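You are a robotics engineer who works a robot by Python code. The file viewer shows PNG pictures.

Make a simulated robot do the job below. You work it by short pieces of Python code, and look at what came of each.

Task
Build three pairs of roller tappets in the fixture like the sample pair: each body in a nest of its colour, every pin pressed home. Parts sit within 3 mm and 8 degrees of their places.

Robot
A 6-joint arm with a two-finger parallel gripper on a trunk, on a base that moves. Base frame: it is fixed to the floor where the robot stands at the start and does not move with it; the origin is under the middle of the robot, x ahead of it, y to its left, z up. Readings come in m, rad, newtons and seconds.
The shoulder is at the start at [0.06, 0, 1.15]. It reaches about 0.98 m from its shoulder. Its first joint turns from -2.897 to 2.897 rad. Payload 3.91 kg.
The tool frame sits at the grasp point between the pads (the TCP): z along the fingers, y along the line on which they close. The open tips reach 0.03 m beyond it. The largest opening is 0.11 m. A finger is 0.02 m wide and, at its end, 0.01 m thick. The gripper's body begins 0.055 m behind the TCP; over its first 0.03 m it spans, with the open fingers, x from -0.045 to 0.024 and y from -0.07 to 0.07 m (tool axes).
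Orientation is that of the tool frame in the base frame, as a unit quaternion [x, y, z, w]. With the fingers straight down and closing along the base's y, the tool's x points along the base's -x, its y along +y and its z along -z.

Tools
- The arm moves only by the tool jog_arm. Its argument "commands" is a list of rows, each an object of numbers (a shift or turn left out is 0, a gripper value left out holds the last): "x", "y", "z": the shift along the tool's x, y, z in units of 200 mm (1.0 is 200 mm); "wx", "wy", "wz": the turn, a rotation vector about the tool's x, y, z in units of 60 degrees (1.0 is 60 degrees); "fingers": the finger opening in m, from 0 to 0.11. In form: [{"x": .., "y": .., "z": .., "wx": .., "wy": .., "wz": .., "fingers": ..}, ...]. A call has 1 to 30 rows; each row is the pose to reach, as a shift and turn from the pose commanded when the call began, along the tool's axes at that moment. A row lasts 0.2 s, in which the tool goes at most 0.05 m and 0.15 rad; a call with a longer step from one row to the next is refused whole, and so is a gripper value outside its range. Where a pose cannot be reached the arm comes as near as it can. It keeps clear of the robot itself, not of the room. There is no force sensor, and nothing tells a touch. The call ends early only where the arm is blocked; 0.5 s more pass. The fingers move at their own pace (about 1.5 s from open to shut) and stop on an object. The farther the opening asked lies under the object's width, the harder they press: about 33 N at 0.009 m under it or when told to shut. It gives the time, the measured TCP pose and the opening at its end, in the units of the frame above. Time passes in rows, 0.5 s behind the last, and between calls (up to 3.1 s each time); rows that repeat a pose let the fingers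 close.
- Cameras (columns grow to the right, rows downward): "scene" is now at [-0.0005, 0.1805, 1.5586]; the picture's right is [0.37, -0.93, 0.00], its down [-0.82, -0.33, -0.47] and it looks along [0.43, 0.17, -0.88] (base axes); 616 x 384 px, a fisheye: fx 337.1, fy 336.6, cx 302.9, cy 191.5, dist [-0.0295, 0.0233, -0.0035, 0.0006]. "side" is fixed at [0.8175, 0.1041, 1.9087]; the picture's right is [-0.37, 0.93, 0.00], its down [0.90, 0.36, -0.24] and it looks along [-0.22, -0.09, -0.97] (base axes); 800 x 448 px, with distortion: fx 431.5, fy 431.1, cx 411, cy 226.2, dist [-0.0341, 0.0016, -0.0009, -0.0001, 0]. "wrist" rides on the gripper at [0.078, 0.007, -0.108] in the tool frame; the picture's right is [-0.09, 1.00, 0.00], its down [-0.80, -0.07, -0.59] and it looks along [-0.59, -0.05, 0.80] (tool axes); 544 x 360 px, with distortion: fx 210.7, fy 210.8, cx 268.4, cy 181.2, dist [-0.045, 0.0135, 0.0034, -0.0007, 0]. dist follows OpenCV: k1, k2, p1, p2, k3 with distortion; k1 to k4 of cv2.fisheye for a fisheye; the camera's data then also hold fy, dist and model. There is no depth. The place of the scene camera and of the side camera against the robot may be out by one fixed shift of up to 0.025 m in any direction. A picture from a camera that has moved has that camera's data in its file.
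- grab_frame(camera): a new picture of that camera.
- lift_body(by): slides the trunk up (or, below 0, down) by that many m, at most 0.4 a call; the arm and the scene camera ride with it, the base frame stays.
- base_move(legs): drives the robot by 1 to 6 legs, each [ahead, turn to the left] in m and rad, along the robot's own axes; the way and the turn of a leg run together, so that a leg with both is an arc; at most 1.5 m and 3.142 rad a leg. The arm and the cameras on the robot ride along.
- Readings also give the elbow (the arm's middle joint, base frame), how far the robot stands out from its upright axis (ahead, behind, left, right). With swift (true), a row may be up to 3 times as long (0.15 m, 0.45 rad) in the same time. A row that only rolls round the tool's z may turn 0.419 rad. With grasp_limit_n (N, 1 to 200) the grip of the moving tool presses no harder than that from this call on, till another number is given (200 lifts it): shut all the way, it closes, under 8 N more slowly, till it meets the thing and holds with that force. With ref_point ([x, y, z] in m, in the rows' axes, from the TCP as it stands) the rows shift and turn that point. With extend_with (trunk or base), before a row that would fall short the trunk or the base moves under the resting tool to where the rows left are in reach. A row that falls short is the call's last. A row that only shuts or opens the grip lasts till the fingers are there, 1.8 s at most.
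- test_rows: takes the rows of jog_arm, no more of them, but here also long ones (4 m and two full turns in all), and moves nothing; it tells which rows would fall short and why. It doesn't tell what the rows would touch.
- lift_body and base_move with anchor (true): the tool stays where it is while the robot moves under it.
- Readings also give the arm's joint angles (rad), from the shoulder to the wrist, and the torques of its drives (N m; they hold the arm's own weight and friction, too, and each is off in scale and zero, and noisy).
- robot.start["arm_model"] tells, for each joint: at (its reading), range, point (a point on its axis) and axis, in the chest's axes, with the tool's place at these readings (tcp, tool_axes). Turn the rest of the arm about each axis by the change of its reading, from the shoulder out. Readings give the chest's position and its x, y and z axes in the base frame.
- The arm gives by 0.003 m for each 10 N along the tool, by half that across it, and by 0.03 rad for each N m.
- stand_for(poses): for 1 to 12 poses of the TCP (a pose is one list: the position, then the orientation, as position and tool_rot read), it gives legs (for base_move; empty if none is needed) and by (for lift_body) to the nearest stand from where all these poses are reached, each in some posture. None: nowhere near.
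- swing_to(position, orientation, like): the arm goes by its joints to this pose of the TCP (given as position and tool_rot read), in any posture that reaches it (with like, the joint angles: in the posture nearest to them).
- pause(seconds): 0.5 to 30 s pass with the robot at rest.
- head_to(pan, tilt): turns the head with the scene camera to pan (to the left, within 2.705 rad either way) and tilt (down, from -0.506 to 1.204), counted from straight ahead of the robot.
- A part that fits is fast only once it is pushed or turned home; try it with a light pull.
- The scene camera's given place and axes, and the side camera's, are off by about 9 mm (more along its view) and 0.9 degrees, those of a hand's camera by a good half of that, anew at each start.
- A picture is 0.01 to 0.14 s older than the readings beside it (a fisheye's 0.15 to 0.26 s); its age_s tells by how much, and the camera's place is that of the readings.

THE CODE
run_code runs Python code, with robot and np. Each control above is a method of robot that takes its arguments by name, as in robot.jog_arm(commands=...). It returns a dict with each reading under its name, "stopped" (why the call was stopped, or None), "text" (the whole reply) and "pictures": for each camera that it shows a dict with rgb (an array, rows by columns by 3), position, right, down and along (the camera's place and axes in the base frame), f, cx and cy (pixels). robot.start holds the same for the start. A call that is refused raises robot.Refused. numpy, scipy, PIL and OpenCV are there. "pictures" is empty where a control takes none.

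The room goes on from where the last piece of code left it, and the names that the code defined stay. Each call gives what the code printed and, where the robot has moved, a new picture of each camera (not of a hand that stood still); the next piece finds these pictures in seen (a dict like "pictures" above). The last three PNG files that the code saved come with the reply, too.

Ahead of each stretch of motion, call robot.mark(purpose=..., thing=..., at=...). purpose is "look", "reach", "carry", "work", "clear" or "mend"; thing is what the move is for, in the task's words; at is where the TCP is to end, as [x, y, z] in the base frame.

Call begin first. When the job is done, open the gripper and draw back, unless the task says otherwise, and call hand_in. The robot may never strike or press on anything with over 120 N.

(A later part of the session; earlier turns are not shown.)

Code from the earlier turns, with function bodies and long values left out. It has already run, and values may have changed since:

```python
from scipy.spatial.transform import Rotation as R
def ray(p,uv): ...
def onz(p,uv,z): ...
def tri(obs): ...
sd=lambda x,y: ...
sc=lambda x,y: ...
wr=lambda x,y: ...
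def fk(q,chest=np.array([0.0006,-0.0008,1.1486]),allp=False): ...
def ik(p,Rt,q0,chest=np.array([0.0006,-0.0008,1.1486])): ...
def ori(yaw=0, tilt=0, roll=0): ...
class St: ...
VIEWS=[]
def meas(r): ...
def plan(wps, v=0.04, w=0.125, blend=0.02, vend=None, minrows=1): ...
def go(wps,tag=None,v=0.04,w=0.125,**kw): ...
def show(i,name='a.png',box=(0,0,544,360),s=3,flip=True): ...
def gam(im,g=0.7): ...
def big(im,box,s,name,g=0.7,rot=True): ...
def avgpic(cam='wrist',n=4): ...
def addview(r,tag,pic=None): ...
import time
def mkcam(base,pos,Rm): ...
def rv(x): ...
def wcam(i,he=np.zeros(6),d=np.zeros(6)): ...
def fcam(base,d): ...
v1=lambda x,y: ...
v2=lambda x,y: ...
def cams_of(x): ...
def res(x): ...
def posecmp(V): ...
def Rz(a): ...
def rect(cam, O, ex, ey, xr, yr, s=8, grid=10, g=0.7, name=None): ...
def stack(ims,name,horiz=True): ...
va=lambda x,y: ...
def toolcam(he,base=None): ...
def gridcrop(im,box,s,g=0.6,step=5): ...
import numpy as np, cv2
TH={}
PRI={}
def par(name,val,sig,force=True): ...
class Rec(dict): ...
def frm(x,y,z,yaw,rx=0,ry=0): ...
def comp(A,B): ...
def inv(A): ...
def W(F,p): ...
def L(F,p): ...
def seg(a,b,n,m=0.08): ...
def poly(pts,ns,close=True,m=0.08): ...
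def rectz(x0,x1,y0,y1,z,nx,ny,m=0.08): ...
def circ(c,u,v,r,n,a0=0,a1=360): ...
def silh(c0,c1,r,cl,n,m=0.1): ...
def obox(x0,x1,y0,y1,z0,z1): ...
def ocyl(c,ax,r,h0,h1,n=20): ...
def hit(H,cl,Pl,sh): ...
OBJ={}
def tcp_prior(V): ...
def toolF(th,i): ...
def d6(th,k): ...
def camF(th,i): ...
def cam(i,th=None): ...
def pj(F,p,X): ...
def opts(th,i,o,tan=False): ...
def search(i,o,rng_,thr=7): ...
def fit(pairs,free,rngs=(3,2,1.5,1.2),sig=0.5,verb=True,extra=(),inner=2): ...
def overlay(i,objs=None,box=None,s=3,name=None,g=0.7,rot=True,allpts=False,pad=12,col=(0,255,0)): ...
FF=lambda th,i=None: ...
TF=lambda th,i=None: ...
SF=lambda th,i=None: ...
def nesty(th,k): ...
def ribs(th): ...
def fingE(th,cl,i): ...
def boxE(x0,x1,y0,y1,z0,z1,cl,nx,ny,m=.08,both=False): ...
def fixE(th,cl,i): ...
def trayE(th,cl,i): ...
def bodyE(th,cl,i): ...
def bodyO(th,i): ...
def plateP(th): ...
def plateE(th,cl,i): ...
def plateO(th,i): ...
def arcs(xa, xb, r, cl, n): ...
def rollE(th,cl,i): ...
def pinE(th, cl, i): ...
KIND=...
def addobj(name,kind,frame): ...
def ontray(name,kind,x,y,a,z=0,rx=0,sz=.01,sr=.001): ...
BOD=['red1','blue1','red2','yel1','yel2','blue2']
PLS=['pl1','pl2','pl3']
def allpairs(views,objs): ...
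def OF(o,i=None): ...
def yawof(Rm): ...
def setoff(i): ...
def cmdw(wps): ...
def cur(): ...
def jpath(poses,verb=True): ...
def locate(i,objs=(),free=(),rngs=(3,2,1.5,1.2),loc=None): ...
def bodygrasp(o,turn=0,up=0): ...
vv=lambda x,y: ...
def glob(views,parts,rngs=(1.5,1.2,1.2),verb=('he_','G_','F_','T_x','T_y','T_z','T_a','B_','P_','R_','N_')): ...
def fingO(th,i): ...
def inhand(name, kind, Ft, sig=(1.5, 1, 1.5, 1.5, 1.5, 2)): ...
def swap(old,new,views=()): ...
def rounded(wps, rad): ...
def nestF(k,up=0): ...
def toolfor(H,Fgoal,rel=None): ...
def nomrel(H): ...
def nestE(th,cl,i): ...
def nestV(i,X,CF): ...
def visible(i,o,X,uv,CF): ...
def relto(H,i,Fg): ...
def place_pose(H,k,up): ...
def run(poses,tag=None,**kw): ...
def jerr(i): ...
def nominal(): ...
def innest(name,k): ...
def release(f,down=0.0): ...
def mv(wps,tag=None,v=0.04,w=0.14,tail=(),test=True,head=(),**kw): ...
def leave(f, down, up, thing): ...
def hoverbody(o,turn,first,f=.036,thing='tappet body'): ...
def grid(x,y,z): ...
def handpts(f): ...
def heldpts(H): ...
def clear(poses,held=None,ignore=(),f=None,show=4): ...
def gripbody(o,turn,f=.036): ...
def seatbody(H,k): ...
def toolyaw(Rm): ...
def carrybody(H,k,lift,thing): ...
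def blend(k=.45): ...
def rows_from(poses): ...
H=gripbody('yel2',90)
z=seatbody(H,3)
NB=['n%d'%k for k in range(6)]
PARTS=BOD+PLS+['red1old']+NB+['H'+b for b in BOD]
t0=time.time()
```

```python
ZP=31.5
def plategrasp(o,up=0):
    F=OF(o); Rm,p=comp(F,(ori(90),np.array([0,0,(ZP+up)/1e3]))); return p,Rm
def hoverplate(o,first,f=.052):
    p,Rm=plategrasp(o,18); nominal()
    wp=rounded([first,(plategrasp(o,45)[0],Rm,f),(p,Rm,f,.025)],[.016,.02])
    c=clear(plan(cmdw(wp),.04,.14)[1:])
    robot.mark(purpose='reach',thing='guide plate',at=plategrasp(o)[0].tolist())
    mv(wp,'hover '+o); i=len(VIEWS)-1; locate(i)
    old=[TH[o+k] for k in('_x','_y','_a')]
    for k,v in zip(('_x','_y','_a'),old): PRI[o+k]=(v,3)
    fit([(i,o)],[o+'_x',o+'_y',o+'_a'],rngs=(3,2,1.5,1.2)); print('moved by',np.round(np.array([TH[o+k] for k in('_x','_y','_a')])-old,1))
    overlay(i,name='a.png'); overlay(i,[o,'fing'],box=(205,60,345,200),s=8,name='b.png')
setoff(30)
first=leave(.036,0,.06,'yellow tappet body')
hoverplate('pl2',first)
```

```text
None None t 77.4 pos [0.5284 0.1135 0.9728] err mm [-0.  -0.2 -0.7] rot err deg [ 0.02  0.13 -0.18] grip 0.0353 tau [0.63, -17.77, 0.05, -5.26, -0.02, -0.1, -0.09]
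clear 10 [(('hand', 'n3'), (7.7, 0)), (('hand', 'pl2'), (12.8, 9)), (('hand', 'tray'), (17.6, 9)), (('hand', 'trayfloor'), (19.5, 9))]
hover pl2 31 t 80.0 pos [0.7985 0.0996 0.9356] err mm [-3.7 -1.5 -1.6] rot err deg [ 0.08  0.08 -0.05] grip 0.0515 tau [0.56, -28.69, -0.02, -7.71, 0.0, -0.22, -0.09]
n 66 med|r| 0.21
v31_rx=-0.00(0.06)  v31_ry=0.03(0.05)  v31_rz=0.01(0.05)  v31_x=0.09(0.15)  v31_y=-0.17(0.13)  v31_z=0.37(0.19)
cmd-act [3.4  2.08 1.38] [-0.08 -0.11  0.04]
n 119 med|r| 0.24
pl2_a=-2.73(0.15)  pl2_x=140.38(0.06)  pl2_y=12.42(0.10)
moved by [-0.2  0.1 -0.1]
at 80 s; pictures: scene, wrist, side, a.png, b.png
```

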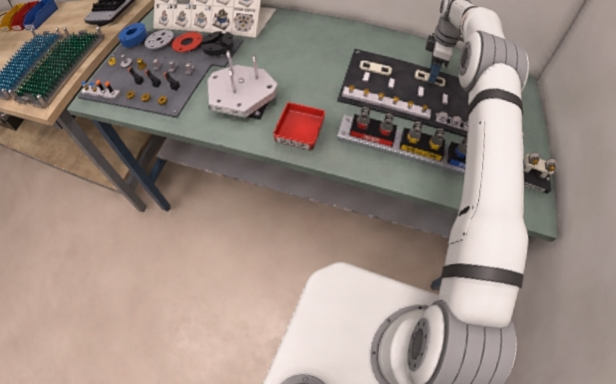

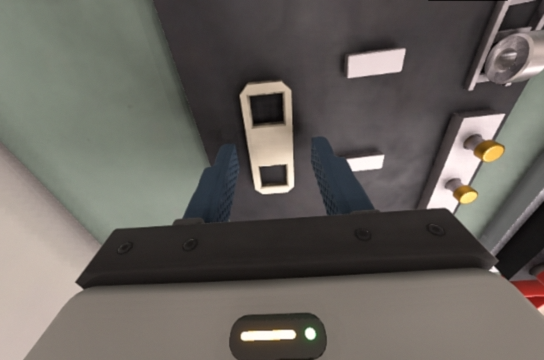

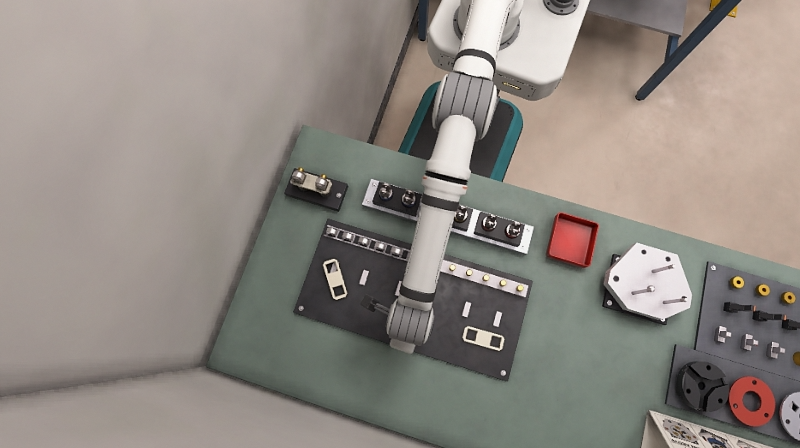

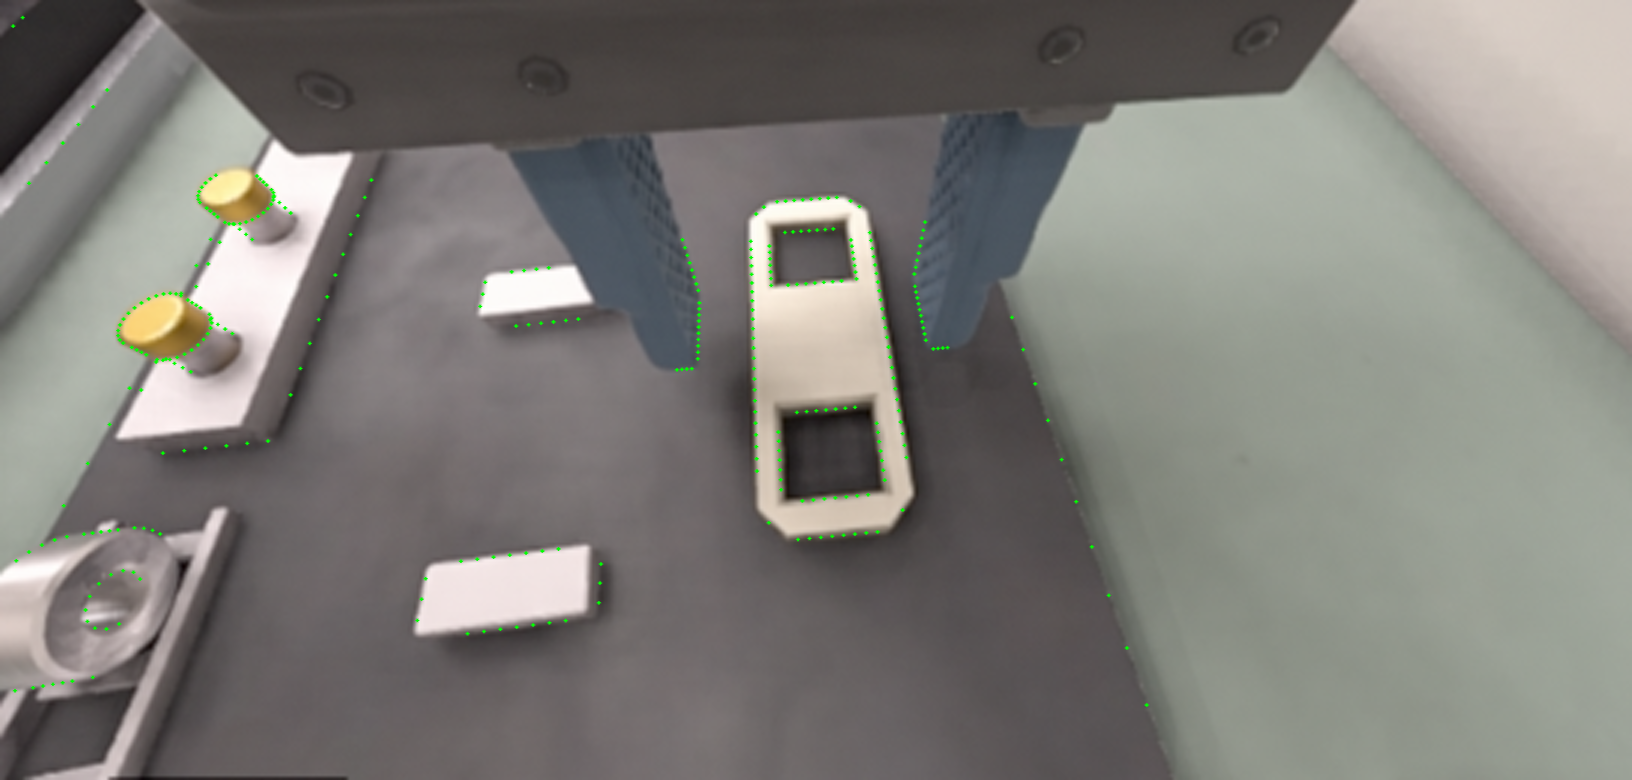

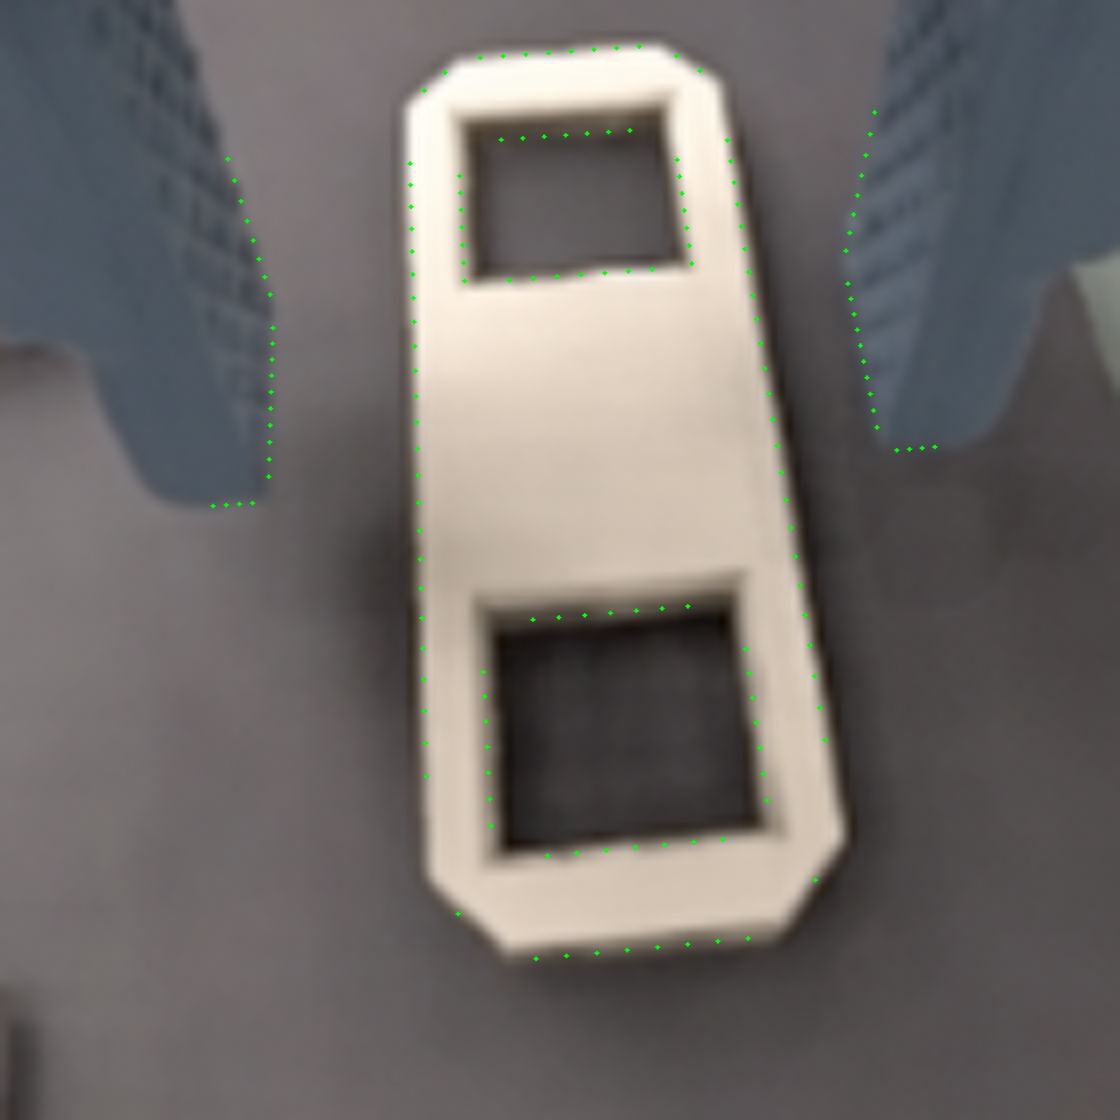

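```python
BIAS=np.array([.0008,.0005,.0003])
def gripplate(o,f=.052):
    p,Rm=plategrasp(o); blend(.5)
    mv([(p,Rm,f)],'grip '+o,v=.012,tail=[0.0]); i=len(VIEWS)-1; locate(i)
    H='H'+o; Ft=comp(inv(toolF(TH,i)),OF(o)); print('plate in tool, if unmoved',Ft[1]*1e3,np.degrees(R.from_matrix(ori(90)@Ft[0]).as_rotvec()))
    l=Ft[1].copy(); l[1]=0
    inhand(H,'plate',(ori(90).T,l),(.7,1,.6,.7,.7,1)); swap(o,H,[i]); fit([(i,H)],[H+'_*'],rngs=(2,1.5,1.2))
    overlay(i,[H,'fing'],box=(205,60,345,220),s=7,name='c.png'); return H
H=gripplate('pl2')
```

```text
grip pl2 32 t 81.9 pos [0.8006 0.099  0.9183] err mm [-2.5 -2.9 -1.5] rot err deg [ 0.12 -0.02 -0.01] grip 0.0328 tau [0.36, -27.36, 0.17, -7.92, -0.06, -0.19, -0.06]
n 73 med|r| 0.29
v32_rx=0.01(0.05)  v32_ry=0.03(0.05)  v32_rz=0.01(0.05)  v32_x=0.19(0.14)  v32_y=0.05(0.14)  v32_z=0.23(0.17)
cmd-act [2.65 2.4  1.37] [-0.1  -0.03 -0.  ]
plate in tool, if unmoved [-1.0589 -0.579  30.9738] [-0.0539  0.0238 -0.0248]
n 100 med|r| 0.29
Hpl2_a=0.18(0.14)  Hpl2_rx=-1.13(0.33)  Hpl2_ry=0.04(0.58)  Hpl2_x=-0.11(0.07)  Hpl2_y=-0.18(0.15)  Hpl2_z=-0.27(0.33)
at 82 s; pictures: scene, wrist, side, c.png
```

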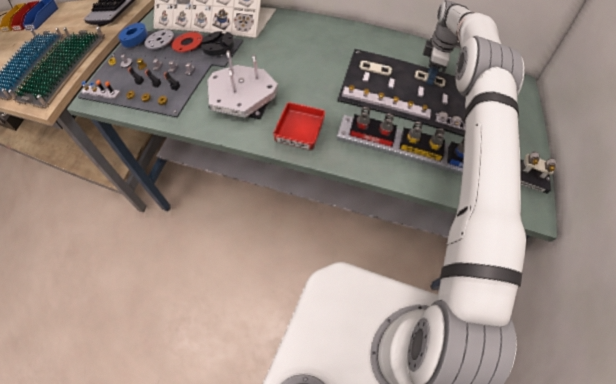

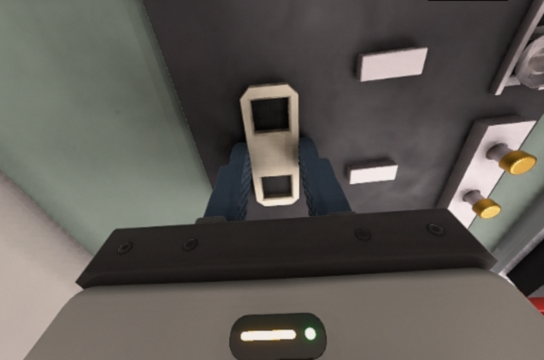

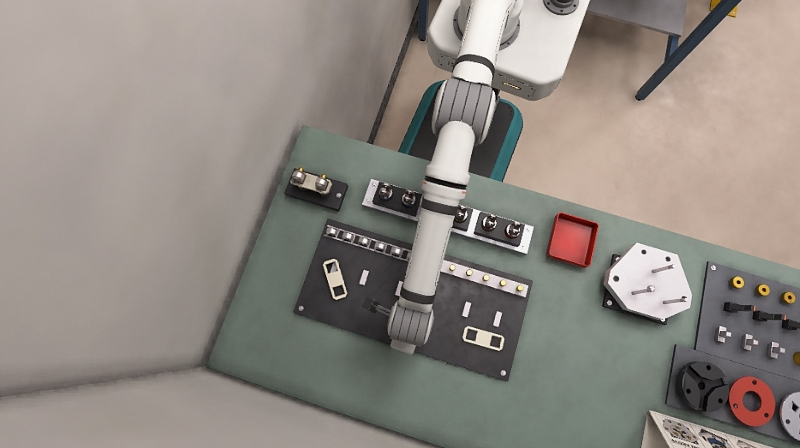

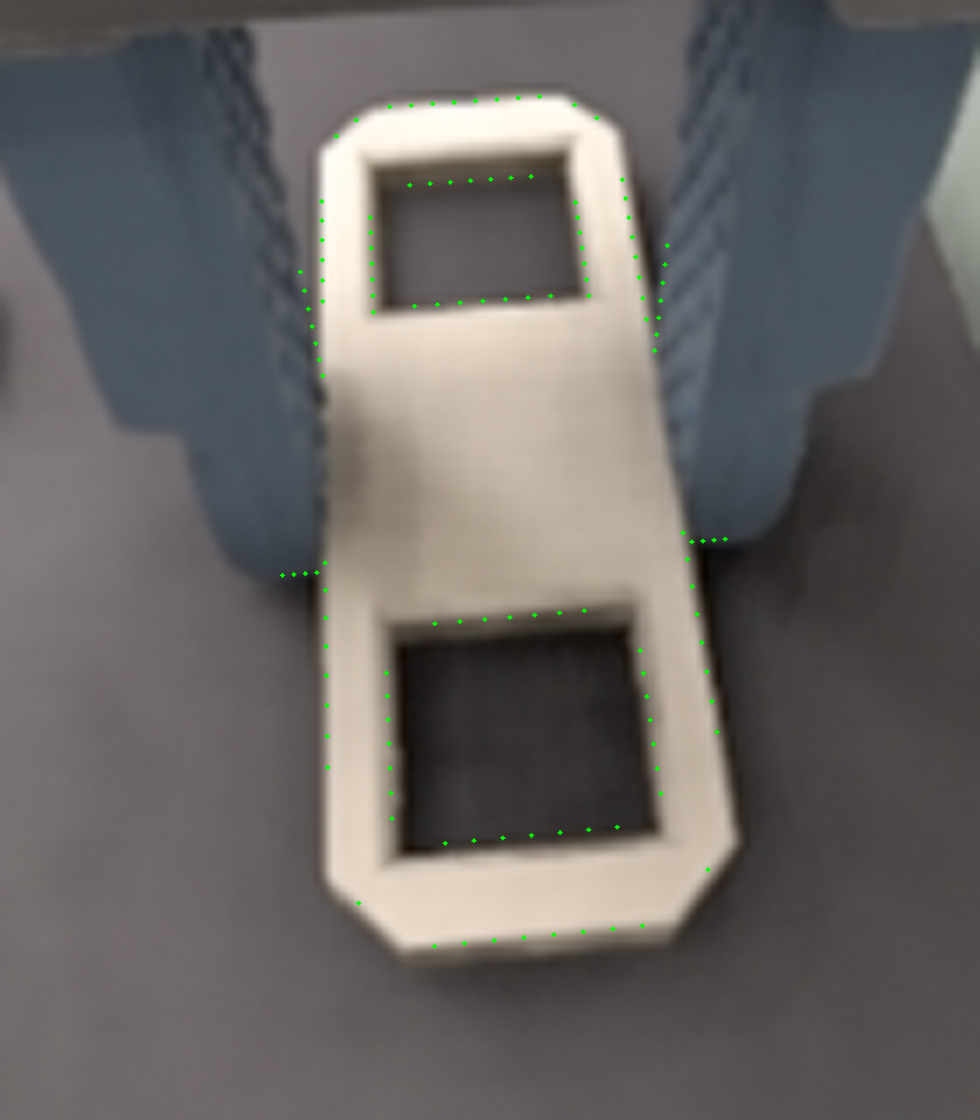

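```python
par('P_tx',12.3,1); par('P_ty',11.6,1); par('P_hx',11.5,1); par('P_hy',10.8,1); par('P_hz',3,3)
def plateE(th,cl,i):
    pts=plateP(th); t=th['P_t']; E=[]
    for k,n in zip(range(8),(3,10,3,24,3,10,3,24)):
        a,b=pts[k],pts[(k+1)%8]; E.append(seg(a+(t,),b+(t,),n,.3 if n==3 else .1))
    hx,hy=th['P_hx'],th['P_hy']
    for s in(-1,1):
        y=s*th['F_np']
        for a,b,vis in(((-hx,y-hy),(hx,y-hy),cl[1]>y-hy),((hx,y-hy),(hx,y+hy),cl[0]<hx),((hx,y+hy),(-hx,y+hy),cl[1]<y+hy),((-hx,y+hy),(-hx,y-hy),cl[0]>-hx)):
            z=1 if vis else t-1; E.append(seg(a+(z,),b+(z,),8,.2))
    return np.vstack(E)
def plateV(o):
    def f(i,X,CF):
        cl=L(OBJ[o]['frame'](TH,i),CF[1]); pts=plateP(TH); m=[]
        for k,n in zip(range(8),(3,10,3,24,3,10,3,24)):
            a,b=np.array(pts[k]),np.array(pts[(k+1)%8]); nr=np.array([b[1]-a[1],-(b[0]-a[0])]); nr/=np.linalg.norm(nr)
            m+=[bool(nr@(cl[:2]-a)<0.12*cl[2])]*n
        return np.r_[m,np.ones(64,bool)].astype(bool)
    return f
KIND['plate']=(plateE,plateO)
_addobj=addobj
def addobj(name,kind,frame):
    _addobj(name,kind,frame)
    if kind=='plate': OBJ[name]['vis']=plateV(name)
for o in OBJ:
    if OBJ[o].get('kind')=='plate': OBJ[o]['edges']=plateE; OBJ[o]['vis']=plateV(o)
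for a in ('x','y','z','rx','ry','a'): TH['Hpl2_'+a]=0
overlay(32,[H,'fing'],box=(205,60,345,220),s=7,name='a.png')
WV=[i for i in range(len(VIEWS)) if not VIEWS[i].get('fixed')]
fit(allpairs(WV,PLS+['Hpl2','spl']),['P_*','pl*','Hpl2_*'],rngs=(1.5,1.2,1.0))
overlay(32,[H,'fing'],box=(205,60,345,220),s=7,name='b.png')
overlay(31,['pl2','fing'],box=(205,60,345,220),s=7,name='c.png')
```

```text
n 2140 med|r| 0.13
Hpl2_a=0.09(0.12)  Hpl2_rx=-1.52(0.30)  Hpl2_ry=-0.13(0.56)  Hpl2_x=-0.02(0.06)  Hpl2_y=0.29(0.23)  Hpl2_z=-0.59(0.33)  P_c=5.98(0.07)  P_hx=11.62(0.03)  P_hy=10.87(0.03)  P_l=46.05(0.04)  P_t=6.80(0.06)  P_w=17.11(0.03)  pl1_a=-55.13(0.16)  pl1_rx=-8.96(0.26)  pl1_ry=-0.35(0.39)  pl1_x=92.21(0.10)  pl1_y=-185.54(0.08)  pl1_z=7.17(0.23)  pl2_a=-2.68(0.05)  pl2_rx=0.00(0.00)  pl2_ry=-0.00(0.00)  pl2_x=140.41(0.03)  pl2_y=12.25(0.04)  pl2_z=0.00(0.01)  pl3_a=1.64(0.08)  pl3_rx=-0.00(0.00)  pl3_ry=-0.00(0.00)  pl3_x=119.76(0.03)  pl3_y=177.43(0.04)  pl3_z=0.00(0.01)
at 82 s; pictures: a.png, b.png, c.png
```

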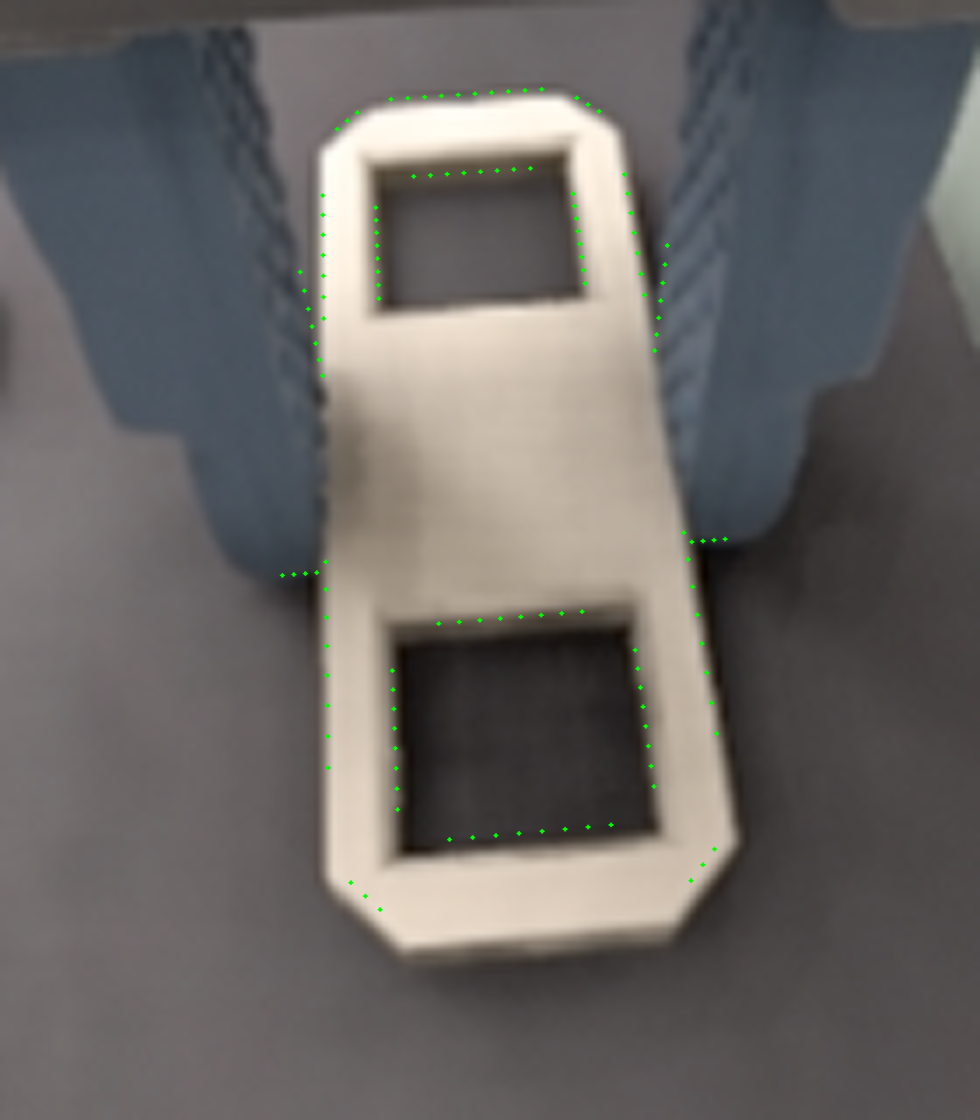

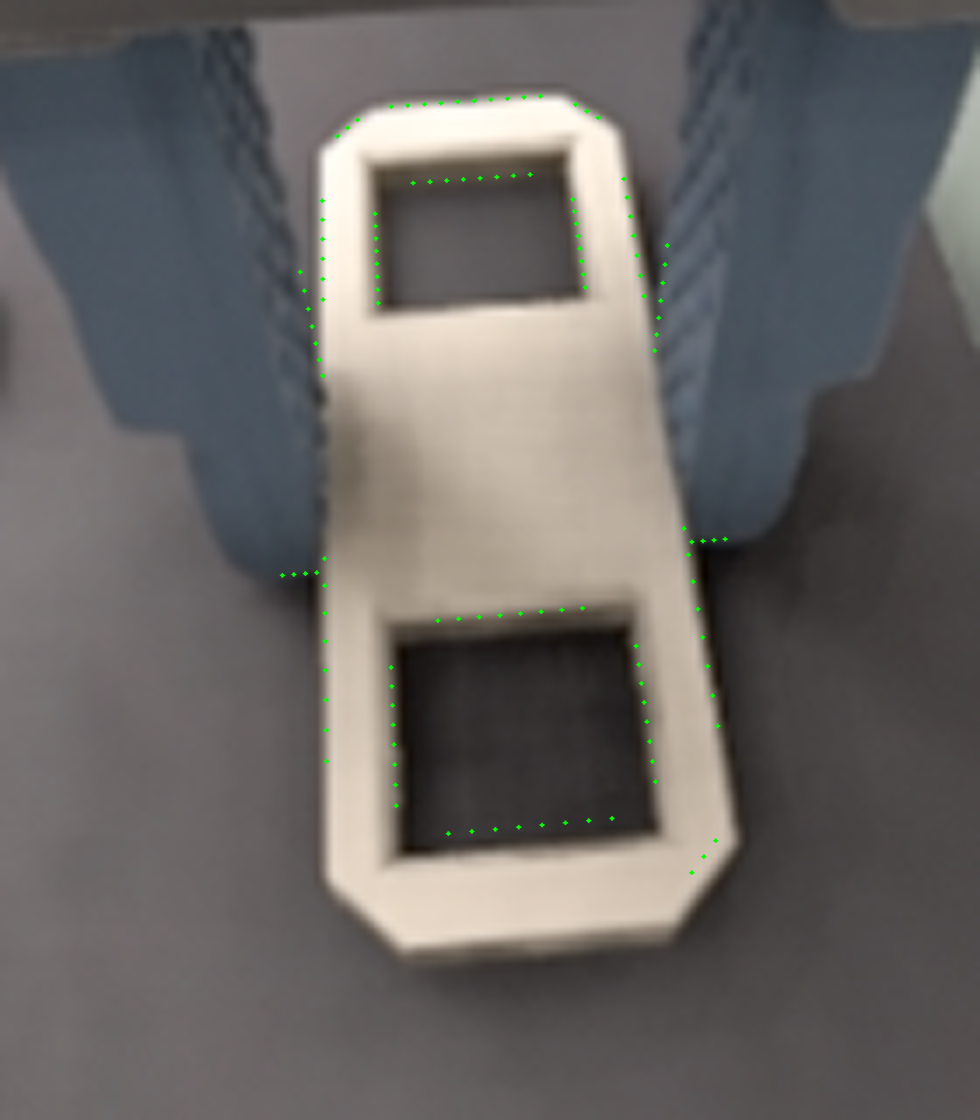

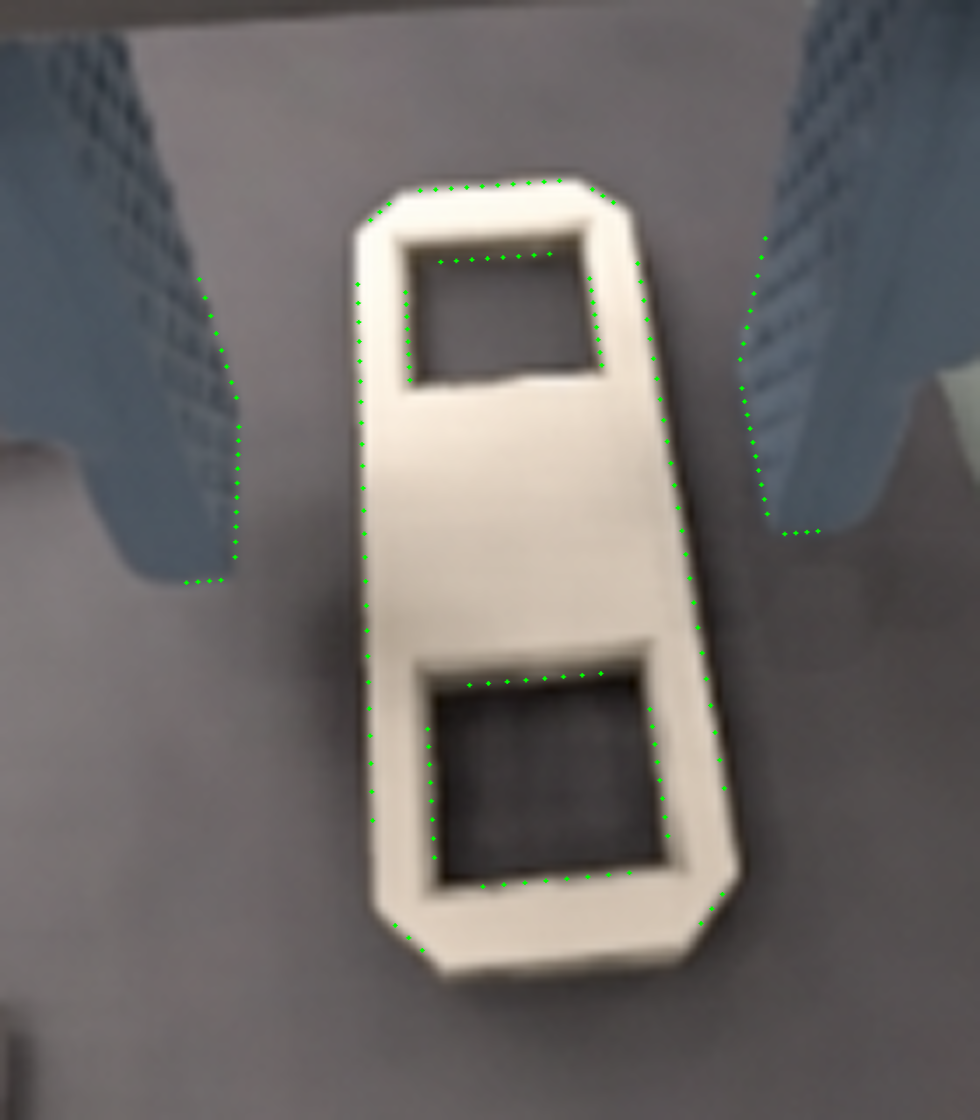

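```python
for a in ('x','y','z','rx','ry','a'): TH['Hpl2_'+a]=0
TH['Hpl2_y']=-1.5; PRI['Hpl2_y']=(-1.5,2)
fit([(32,H)],['Hpl2_y','Hpl2_x','Hpl2_a'],rngs=(2.5,1.5,1.2)); fit([(32,H)],['Hpl2_*'],rngs=(1.5,1.2))
overlay(32,[H,'fing'],box=(205,60,345,220),s=7,name='b.png'); overlay(32,name='a.png')
```

```text
n 106 med|r| 0.11
Hpl2_a=0.13(0.11)  Hpl2_x=-0.05(0.05)  Hpl2_y=-1.45(0.08)
n 106 med|r| 0.11
Hpl2_a=0.12(0.11)  Hpl2_rx=0.02(0.28)  Hpl2_ry=-0.13(0.52)  Hpl2_x=-0.04(0.06)  Hpl2_y=-1.45(0.15)  Hpl2_z=0.01(0.29)
at 82 s; pictures: b.png, a.png
```

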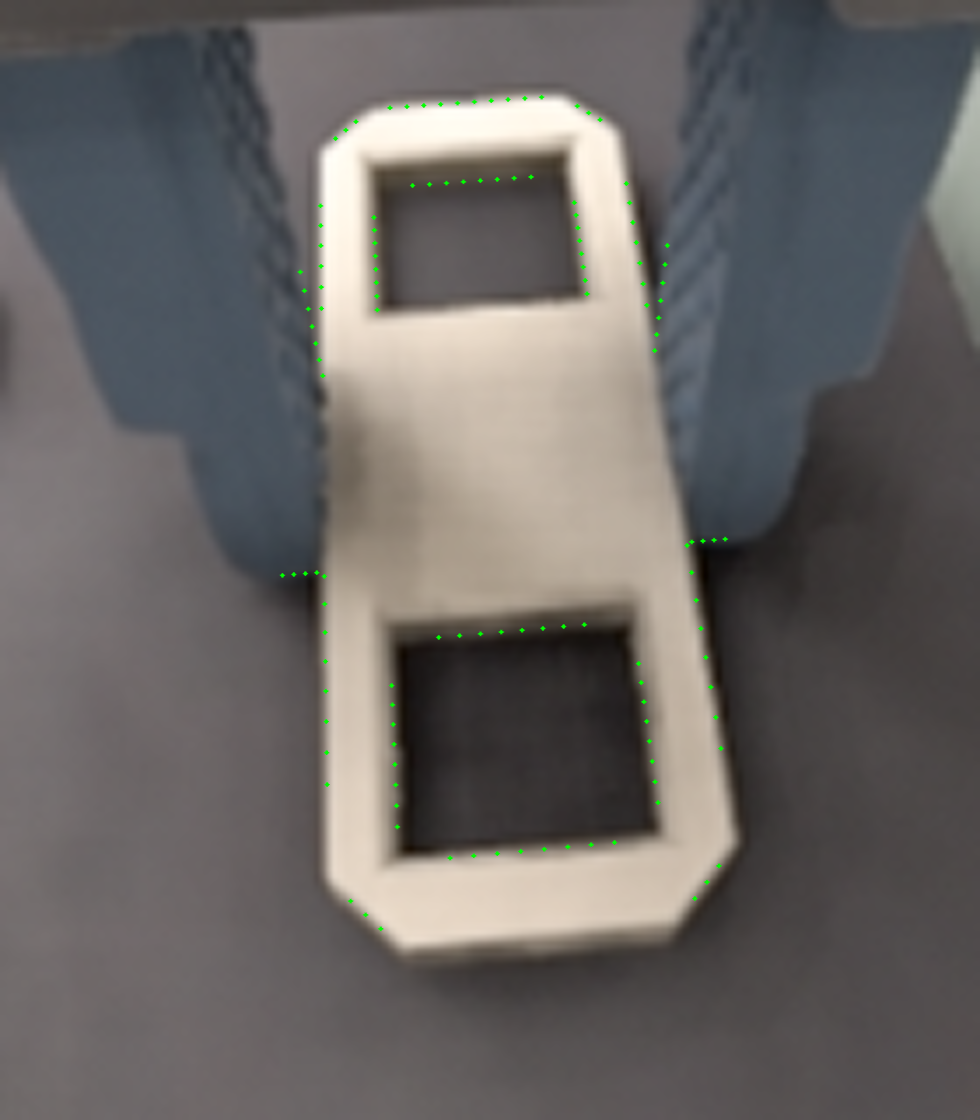

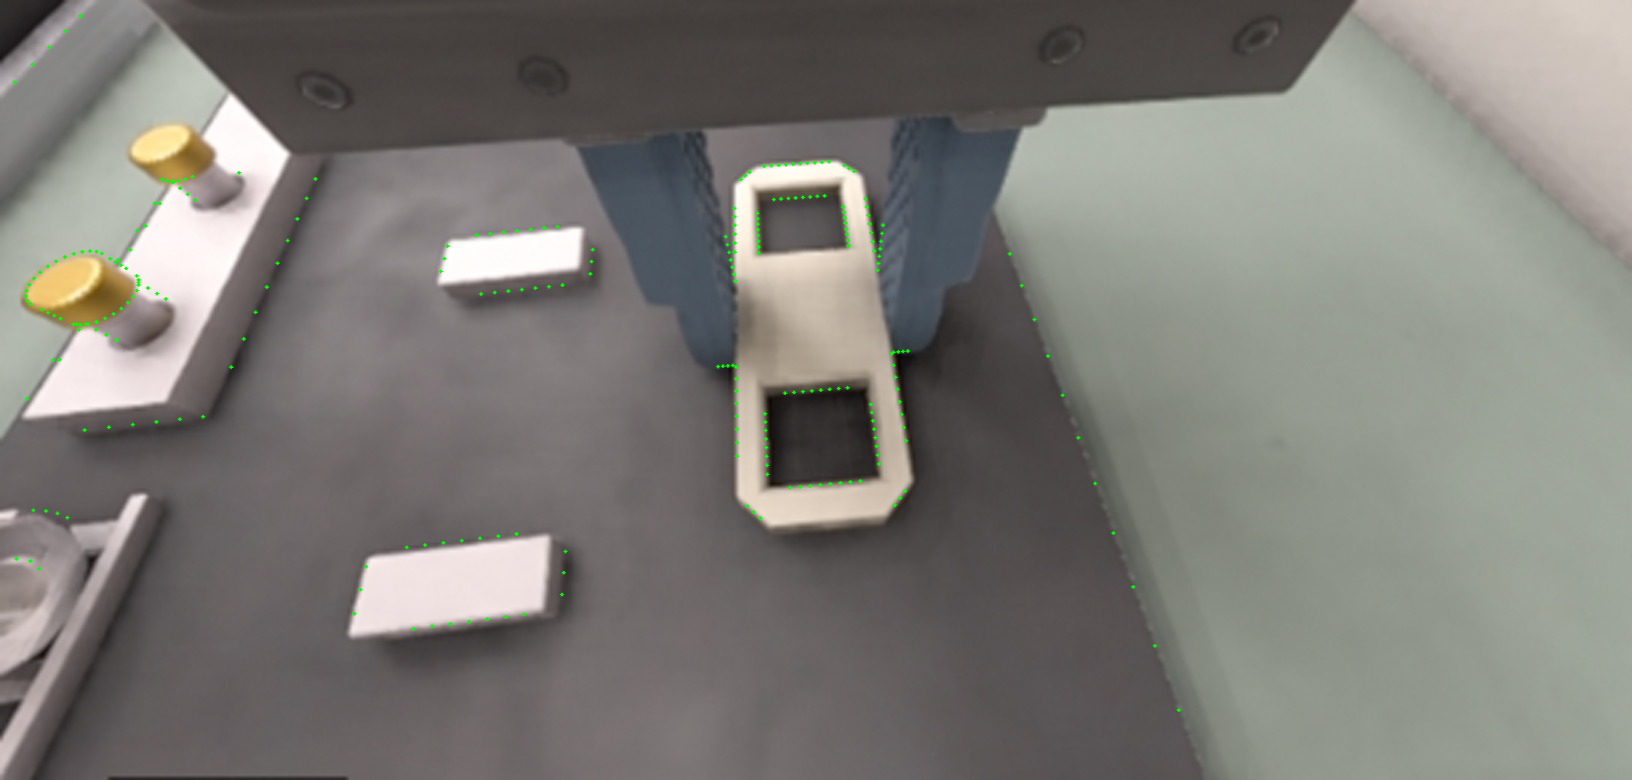

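```python
def faces(x0,x1,y0,y1,z1,cl,nx,ny,k=.1):
    h=k*(cl[2]-z1); return np.repeat([cl[1]>y0-h,cl[0]<x1+h,cl[1]<y1+h,cl[0]>x0-h],[nx,ny,nx,ny])
def trayE(th,cl,i):
    E=[boxE(th['T_x0'],th['T_x1'],-th['T_l'],th['T_l'],-th['T_h'],0,cl,25,50,.03),rectz(th['T_px']-th['T_pw'],th['T_px']+th['T_pw'],th['T_py0'],th['T_py1'],th['T_ph'],8,40,.05)]
    for y in ribs(th): E.append(rectz(th['T_rx']-th['T_rl'],th['T_rx']+th['T_rl'],y-th['T_rw'],y+th['T_rw'],th['T_rh'],10,4,.15))
    return np.vstack(E)
def trayV(i,X,CF):
    th=TH; cl=L(TF(TH),CF[1]); m=[np.ones(150,bool),faces(th['T_px']-th['T_pw'],th['T_px']+th['T_pw'],th['T_py0'],th['T_py1'],th['T_ph'],cl,8,40,.03)]
    for y in ribs(th): m.append(faces(th['T_rx']-th['T_rl'],th['T_rx']+th['T_rl'],y-th['T_rw'],y+th['T_rw'],th['T_rh'],cl,10,4,.03))
    return np.concatenate(m)
OBJ['tray']['edges']=trayE; OBJ['tray']['vis']=trayV
fit(allpairs(WV,['tray']),['T_r*','T_pw','T_py*','T_ph'],rngs=(1.5,1.2))
locate(32)
for o in NB: PRI[o+'_z']=(0.6,.4)
def pairF(b,up=0):
    A,B=OF('n%d'%(2*b)),OF('n%d'%(2*b+1)); z=TH['B_hs']+up
    a_,b_=W(A,[0,0,min(z,72)]),W(B,[0,0,min(z,72)]); c=(a_+b_)/2; c[2]+=max(0,z-72)/1e3; d=b_-a_
    return Rz(np.arctan2(d[1],d[0])-np.pi/2),c
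def carryplate(H,b):
    Rc,pc=cur(); nominal(); top=TH['B_zt']-TH['B_hs']
    ph,Rh=toolfor(H,pairF(b,top+7)); zc=ph[2]+.02; d=ph-pc; d[2]=0; u=d/np.linalg.norm(d)
    wp=rounded([(pc+[0,0,.06],Rc,0),(np.r_[(ph-u*.05)[:2],zc],Rh,0),(np.r_[ph[:2],zc-.004],Rh,0),(ph,Rh,0,.015)],[.03,.03,.012])
    c=clear(plan(cmdw(wp),.04,.14)[1:],H,f=.033)
    if min(v[0] for v in c.values())<4: raise RuntimeError('too near')
    robot.mark(purpose='carry',thing='guide plate',at=toolfor(H,pairF(b))[0].tolist())
    mv(wp,'hover pair%d'%b); i=len(VIEWS)-1; locate(i); fit([(i-1,H),(i,H)],[H+'_*'],rngs=(2,1.5,1.2))
    ns=['n%d'%(2*b),'n%d'%(2*b+1)]; vs=[v for v in range(len(VIEWS)) if not VIEWS[v].get('fixed')]
    fit(allpairs(vs,ns),[n+'_*' for n in ns],rngs=(1.5,1.2)); print(relto(H,i,pairF(b,top)))
    overlay(i,name='a.png'); overlay(i,[H,'fing']+ns,box=(205,50,345,215),s=7,name='b.png')
carryplate(H,1)
```

```text
n 2496 med|r| 0.10
T_ph=10.85(0.10)  T_pw=14.11(0.07)  T_py0=4.92(0.16)  T_py1=245.39(0.08)  T_rc=160.12(0.04)  T_rh=7.64(0.07)  T_rl=17.02(0.04)  T_rp=36.52(0.02)  T_rw=6.43(0.03)  T_rx=69.04(0.03)  T_ry=0.20(0.03)
n 56 med|r| 0.09
v32_rx=0.02(0.05)  v32_ry=0.02(0.05)  v32_rz=-0.02(0.05)  v32_x=0.06(0.13)  v32_y=1.02(0.11)  v32_z=0.25(0.15)
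cmd-act [2.78 1.43 1.35] [-0.1  -0.02  0.02]
clear 10 [(('held', 'n2'), (6.7, 9)), (('held', 'n3'), (7.1, 9)), (('hand', 'n3'), (14.2, 9)), (('hand', 'n2'), (15.0, 9))]
hover pair1 33 t 84.5 pos [0.5289 0.0865 1.0099] err mm [-1.8  0.9  1.9] rot err deg [ 0.25  0.29 -0.19] grip 0.0328 tau [0.68, -16.57, -0.14, -5.67, -0.06, -0.24, -0.04]
n 213 med|r| 0.12
v33_rx=-0.02(0.05)  v33_ry=-0.01(0.04)  v33_rz=-0.00(0.03)  v33_x=-0.41(0.09)  v33_y=-0.28(0.11)  v33_z=0.06(0.18)
cmd-act [ 2.22 -0.48 -1.57] [-0.16 -0.28  0.17]
n 208 med|r| 0.15
Hpl2_a=0.15(0.08)  Hpl2_rx=0.24(0.22)  Hpl2_ry=-0.19(0.46)  Hpl2_x=-0.05(0.04)  Hpl2_y=-1.35(0.12)  Hpl2_z=-0.26(0.24)
n 538 med|r| 0.24
n2_a=-0.27(0.30)  n2_rx=-0.01(0.15)  n2_ry=-0.25(0.12)  n2_x=0.39(0.13)  n2_y=0.38(0.12)  n2_z=0.38(0.06)  n3_a=0.39(1.47)  n3_rx=0.07(0.44)  n3_ry=-0.31(0.37)  n3_x=-0.39(0.43)  n3_y=-0.10(0.52)  n3_z=0.54(0.38)
(array([-1.31,  1.33,  8.34]), array([ 0.41,  0.19, -0.46]))
at 85 s; pictures: scene, wrist, side, a.png, b.png
```

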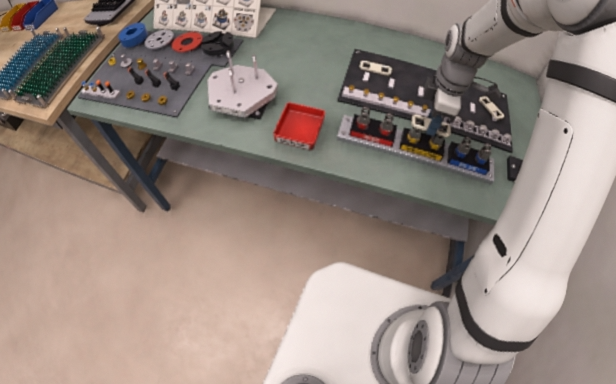

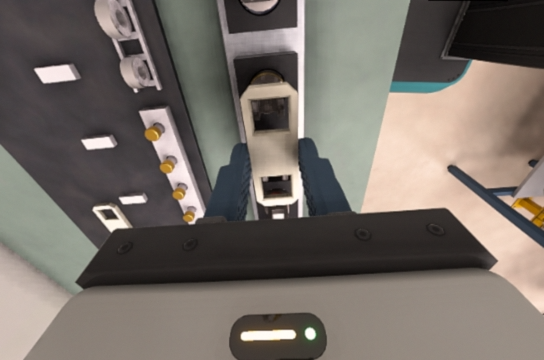

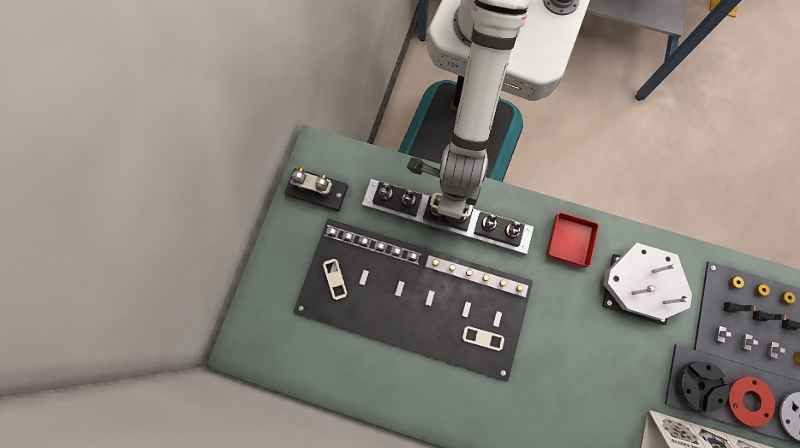

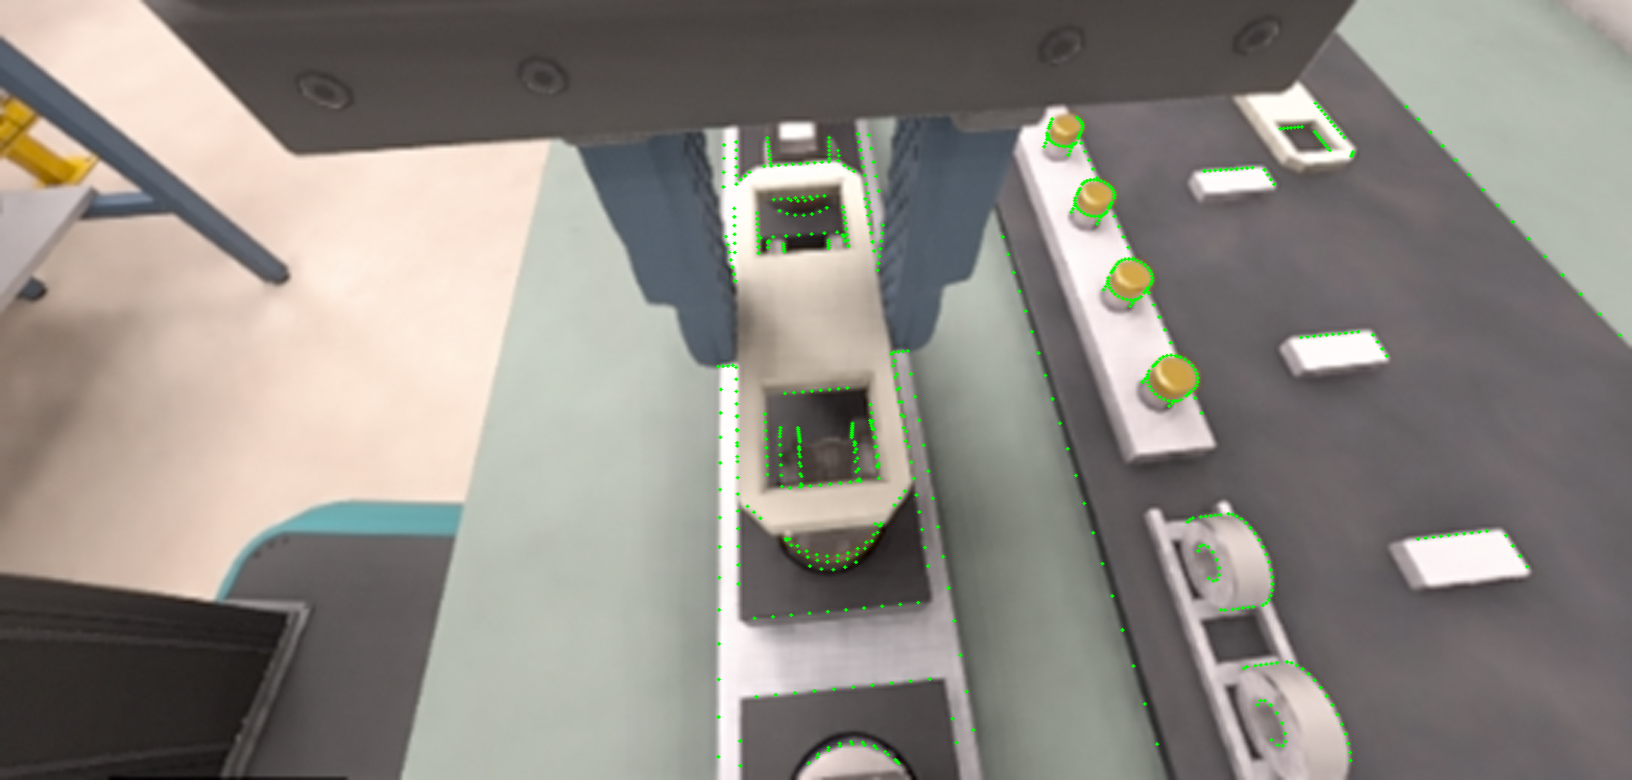

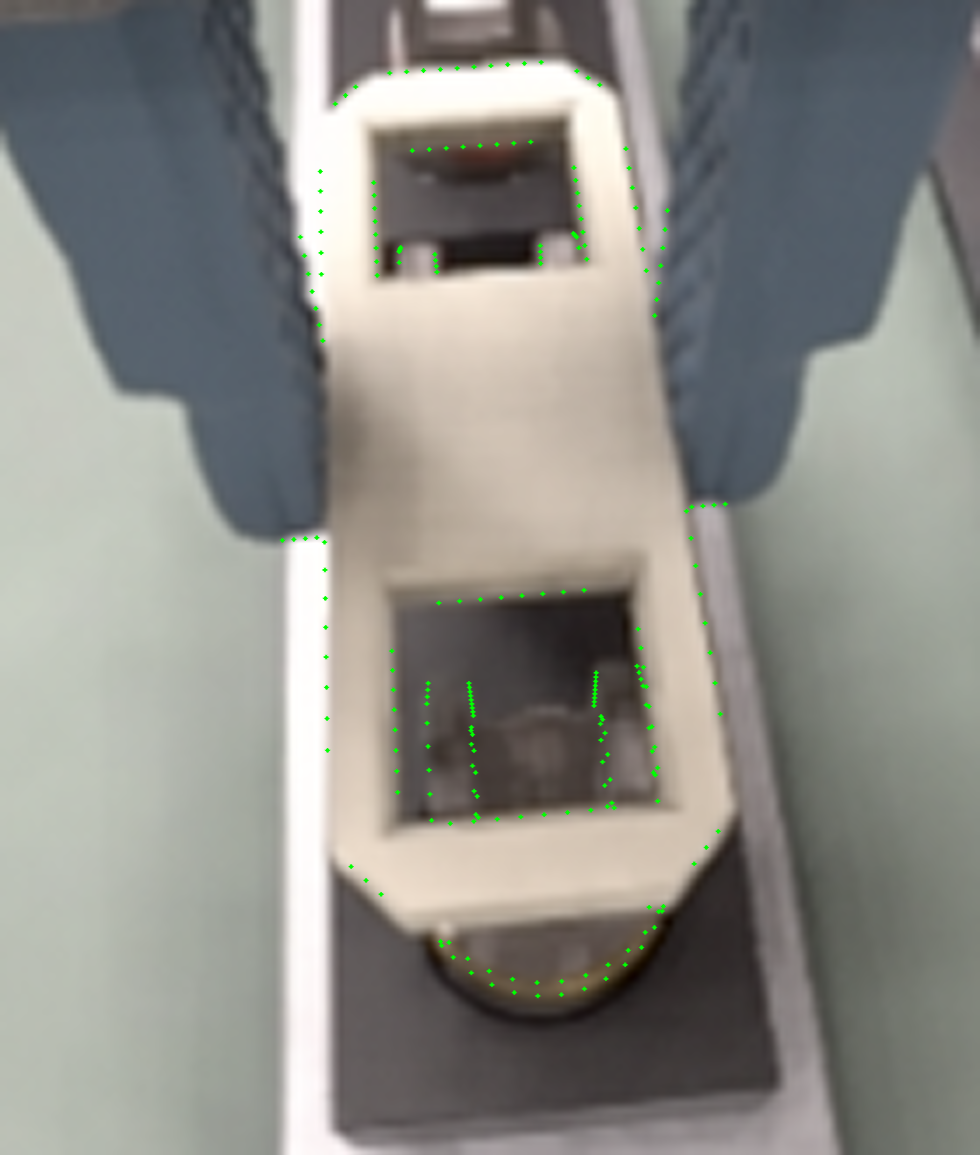

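```python
TOP=TH['B_zt']-TH['B_hs']
def startplate(H,b):
    blend(.5); a1=toolfor(H,pairF(b,TOP+3),nomrel(H)); a2=toolfor(H,pairF(b,TOP-4),nomrel(H))
    mv([(a1[0],a1[1],0,.003),(a2[0],a2[1],0,.004)],'start pair%d'%b); i=len(VIEWS)-1; locate(i)
    old=[TH[H+'_'+a] for a in('x','y','z','rx','ry','a')]
    fit([(i,H)],[H+'_*'],rngs=(2.5,1.5,1.2)); print('was',np.round(old,2)); print(relto(H,i,pairF(b,TOP)))
    overlay(i,[H,'fing','n%d'%(2*b),'n%d'%(2*b+1)],box=(205,50,345,215),s=7,name='b.png')
startplate(H,1)
```

```text
start pair1 34 t 86.0 pos [0.5301 0.0858 0.9985] err mm [-1.1  0.8  1.9] rot err deg [-0.07 -0.03  0.01] grip 0.0328 tau [0.83, -17.49, 0.15, -5.89, 0.0, -0.14, -0.12]
n 192 med|r| 0.13
v34_rx=0.01(0.05)  v34_ry=-0.04(0.04)  v34_rz=0.00(0.03)  v34_x=-0.49(0.09)  v34_y=-0.04(0.10)  v34_z=0.27(0.18)
cmd-act [ 1.75 -0.3  -1.51] [0.08 0.1  0.04]
n 101 med|r| 0.24
Hpl2_a=0.15(0.14)  Hpl2_rx=0.31(0.30)  Hpl2_ry=-0.17(0.57)  Hpl2_x=-0.09(0.07)  Hpl2_y=-1.36(0.19)  Hpl2_z=-0.28(0.33)
was [-0.05 -1.35 -0.26  0.24 -0.19  0.15]
(array([-0.11,  0.22, -3.14]), array([ 0.12, -0.39,  0.04]))
at 86 s; pictures: scene, wrist, side, b.png
```

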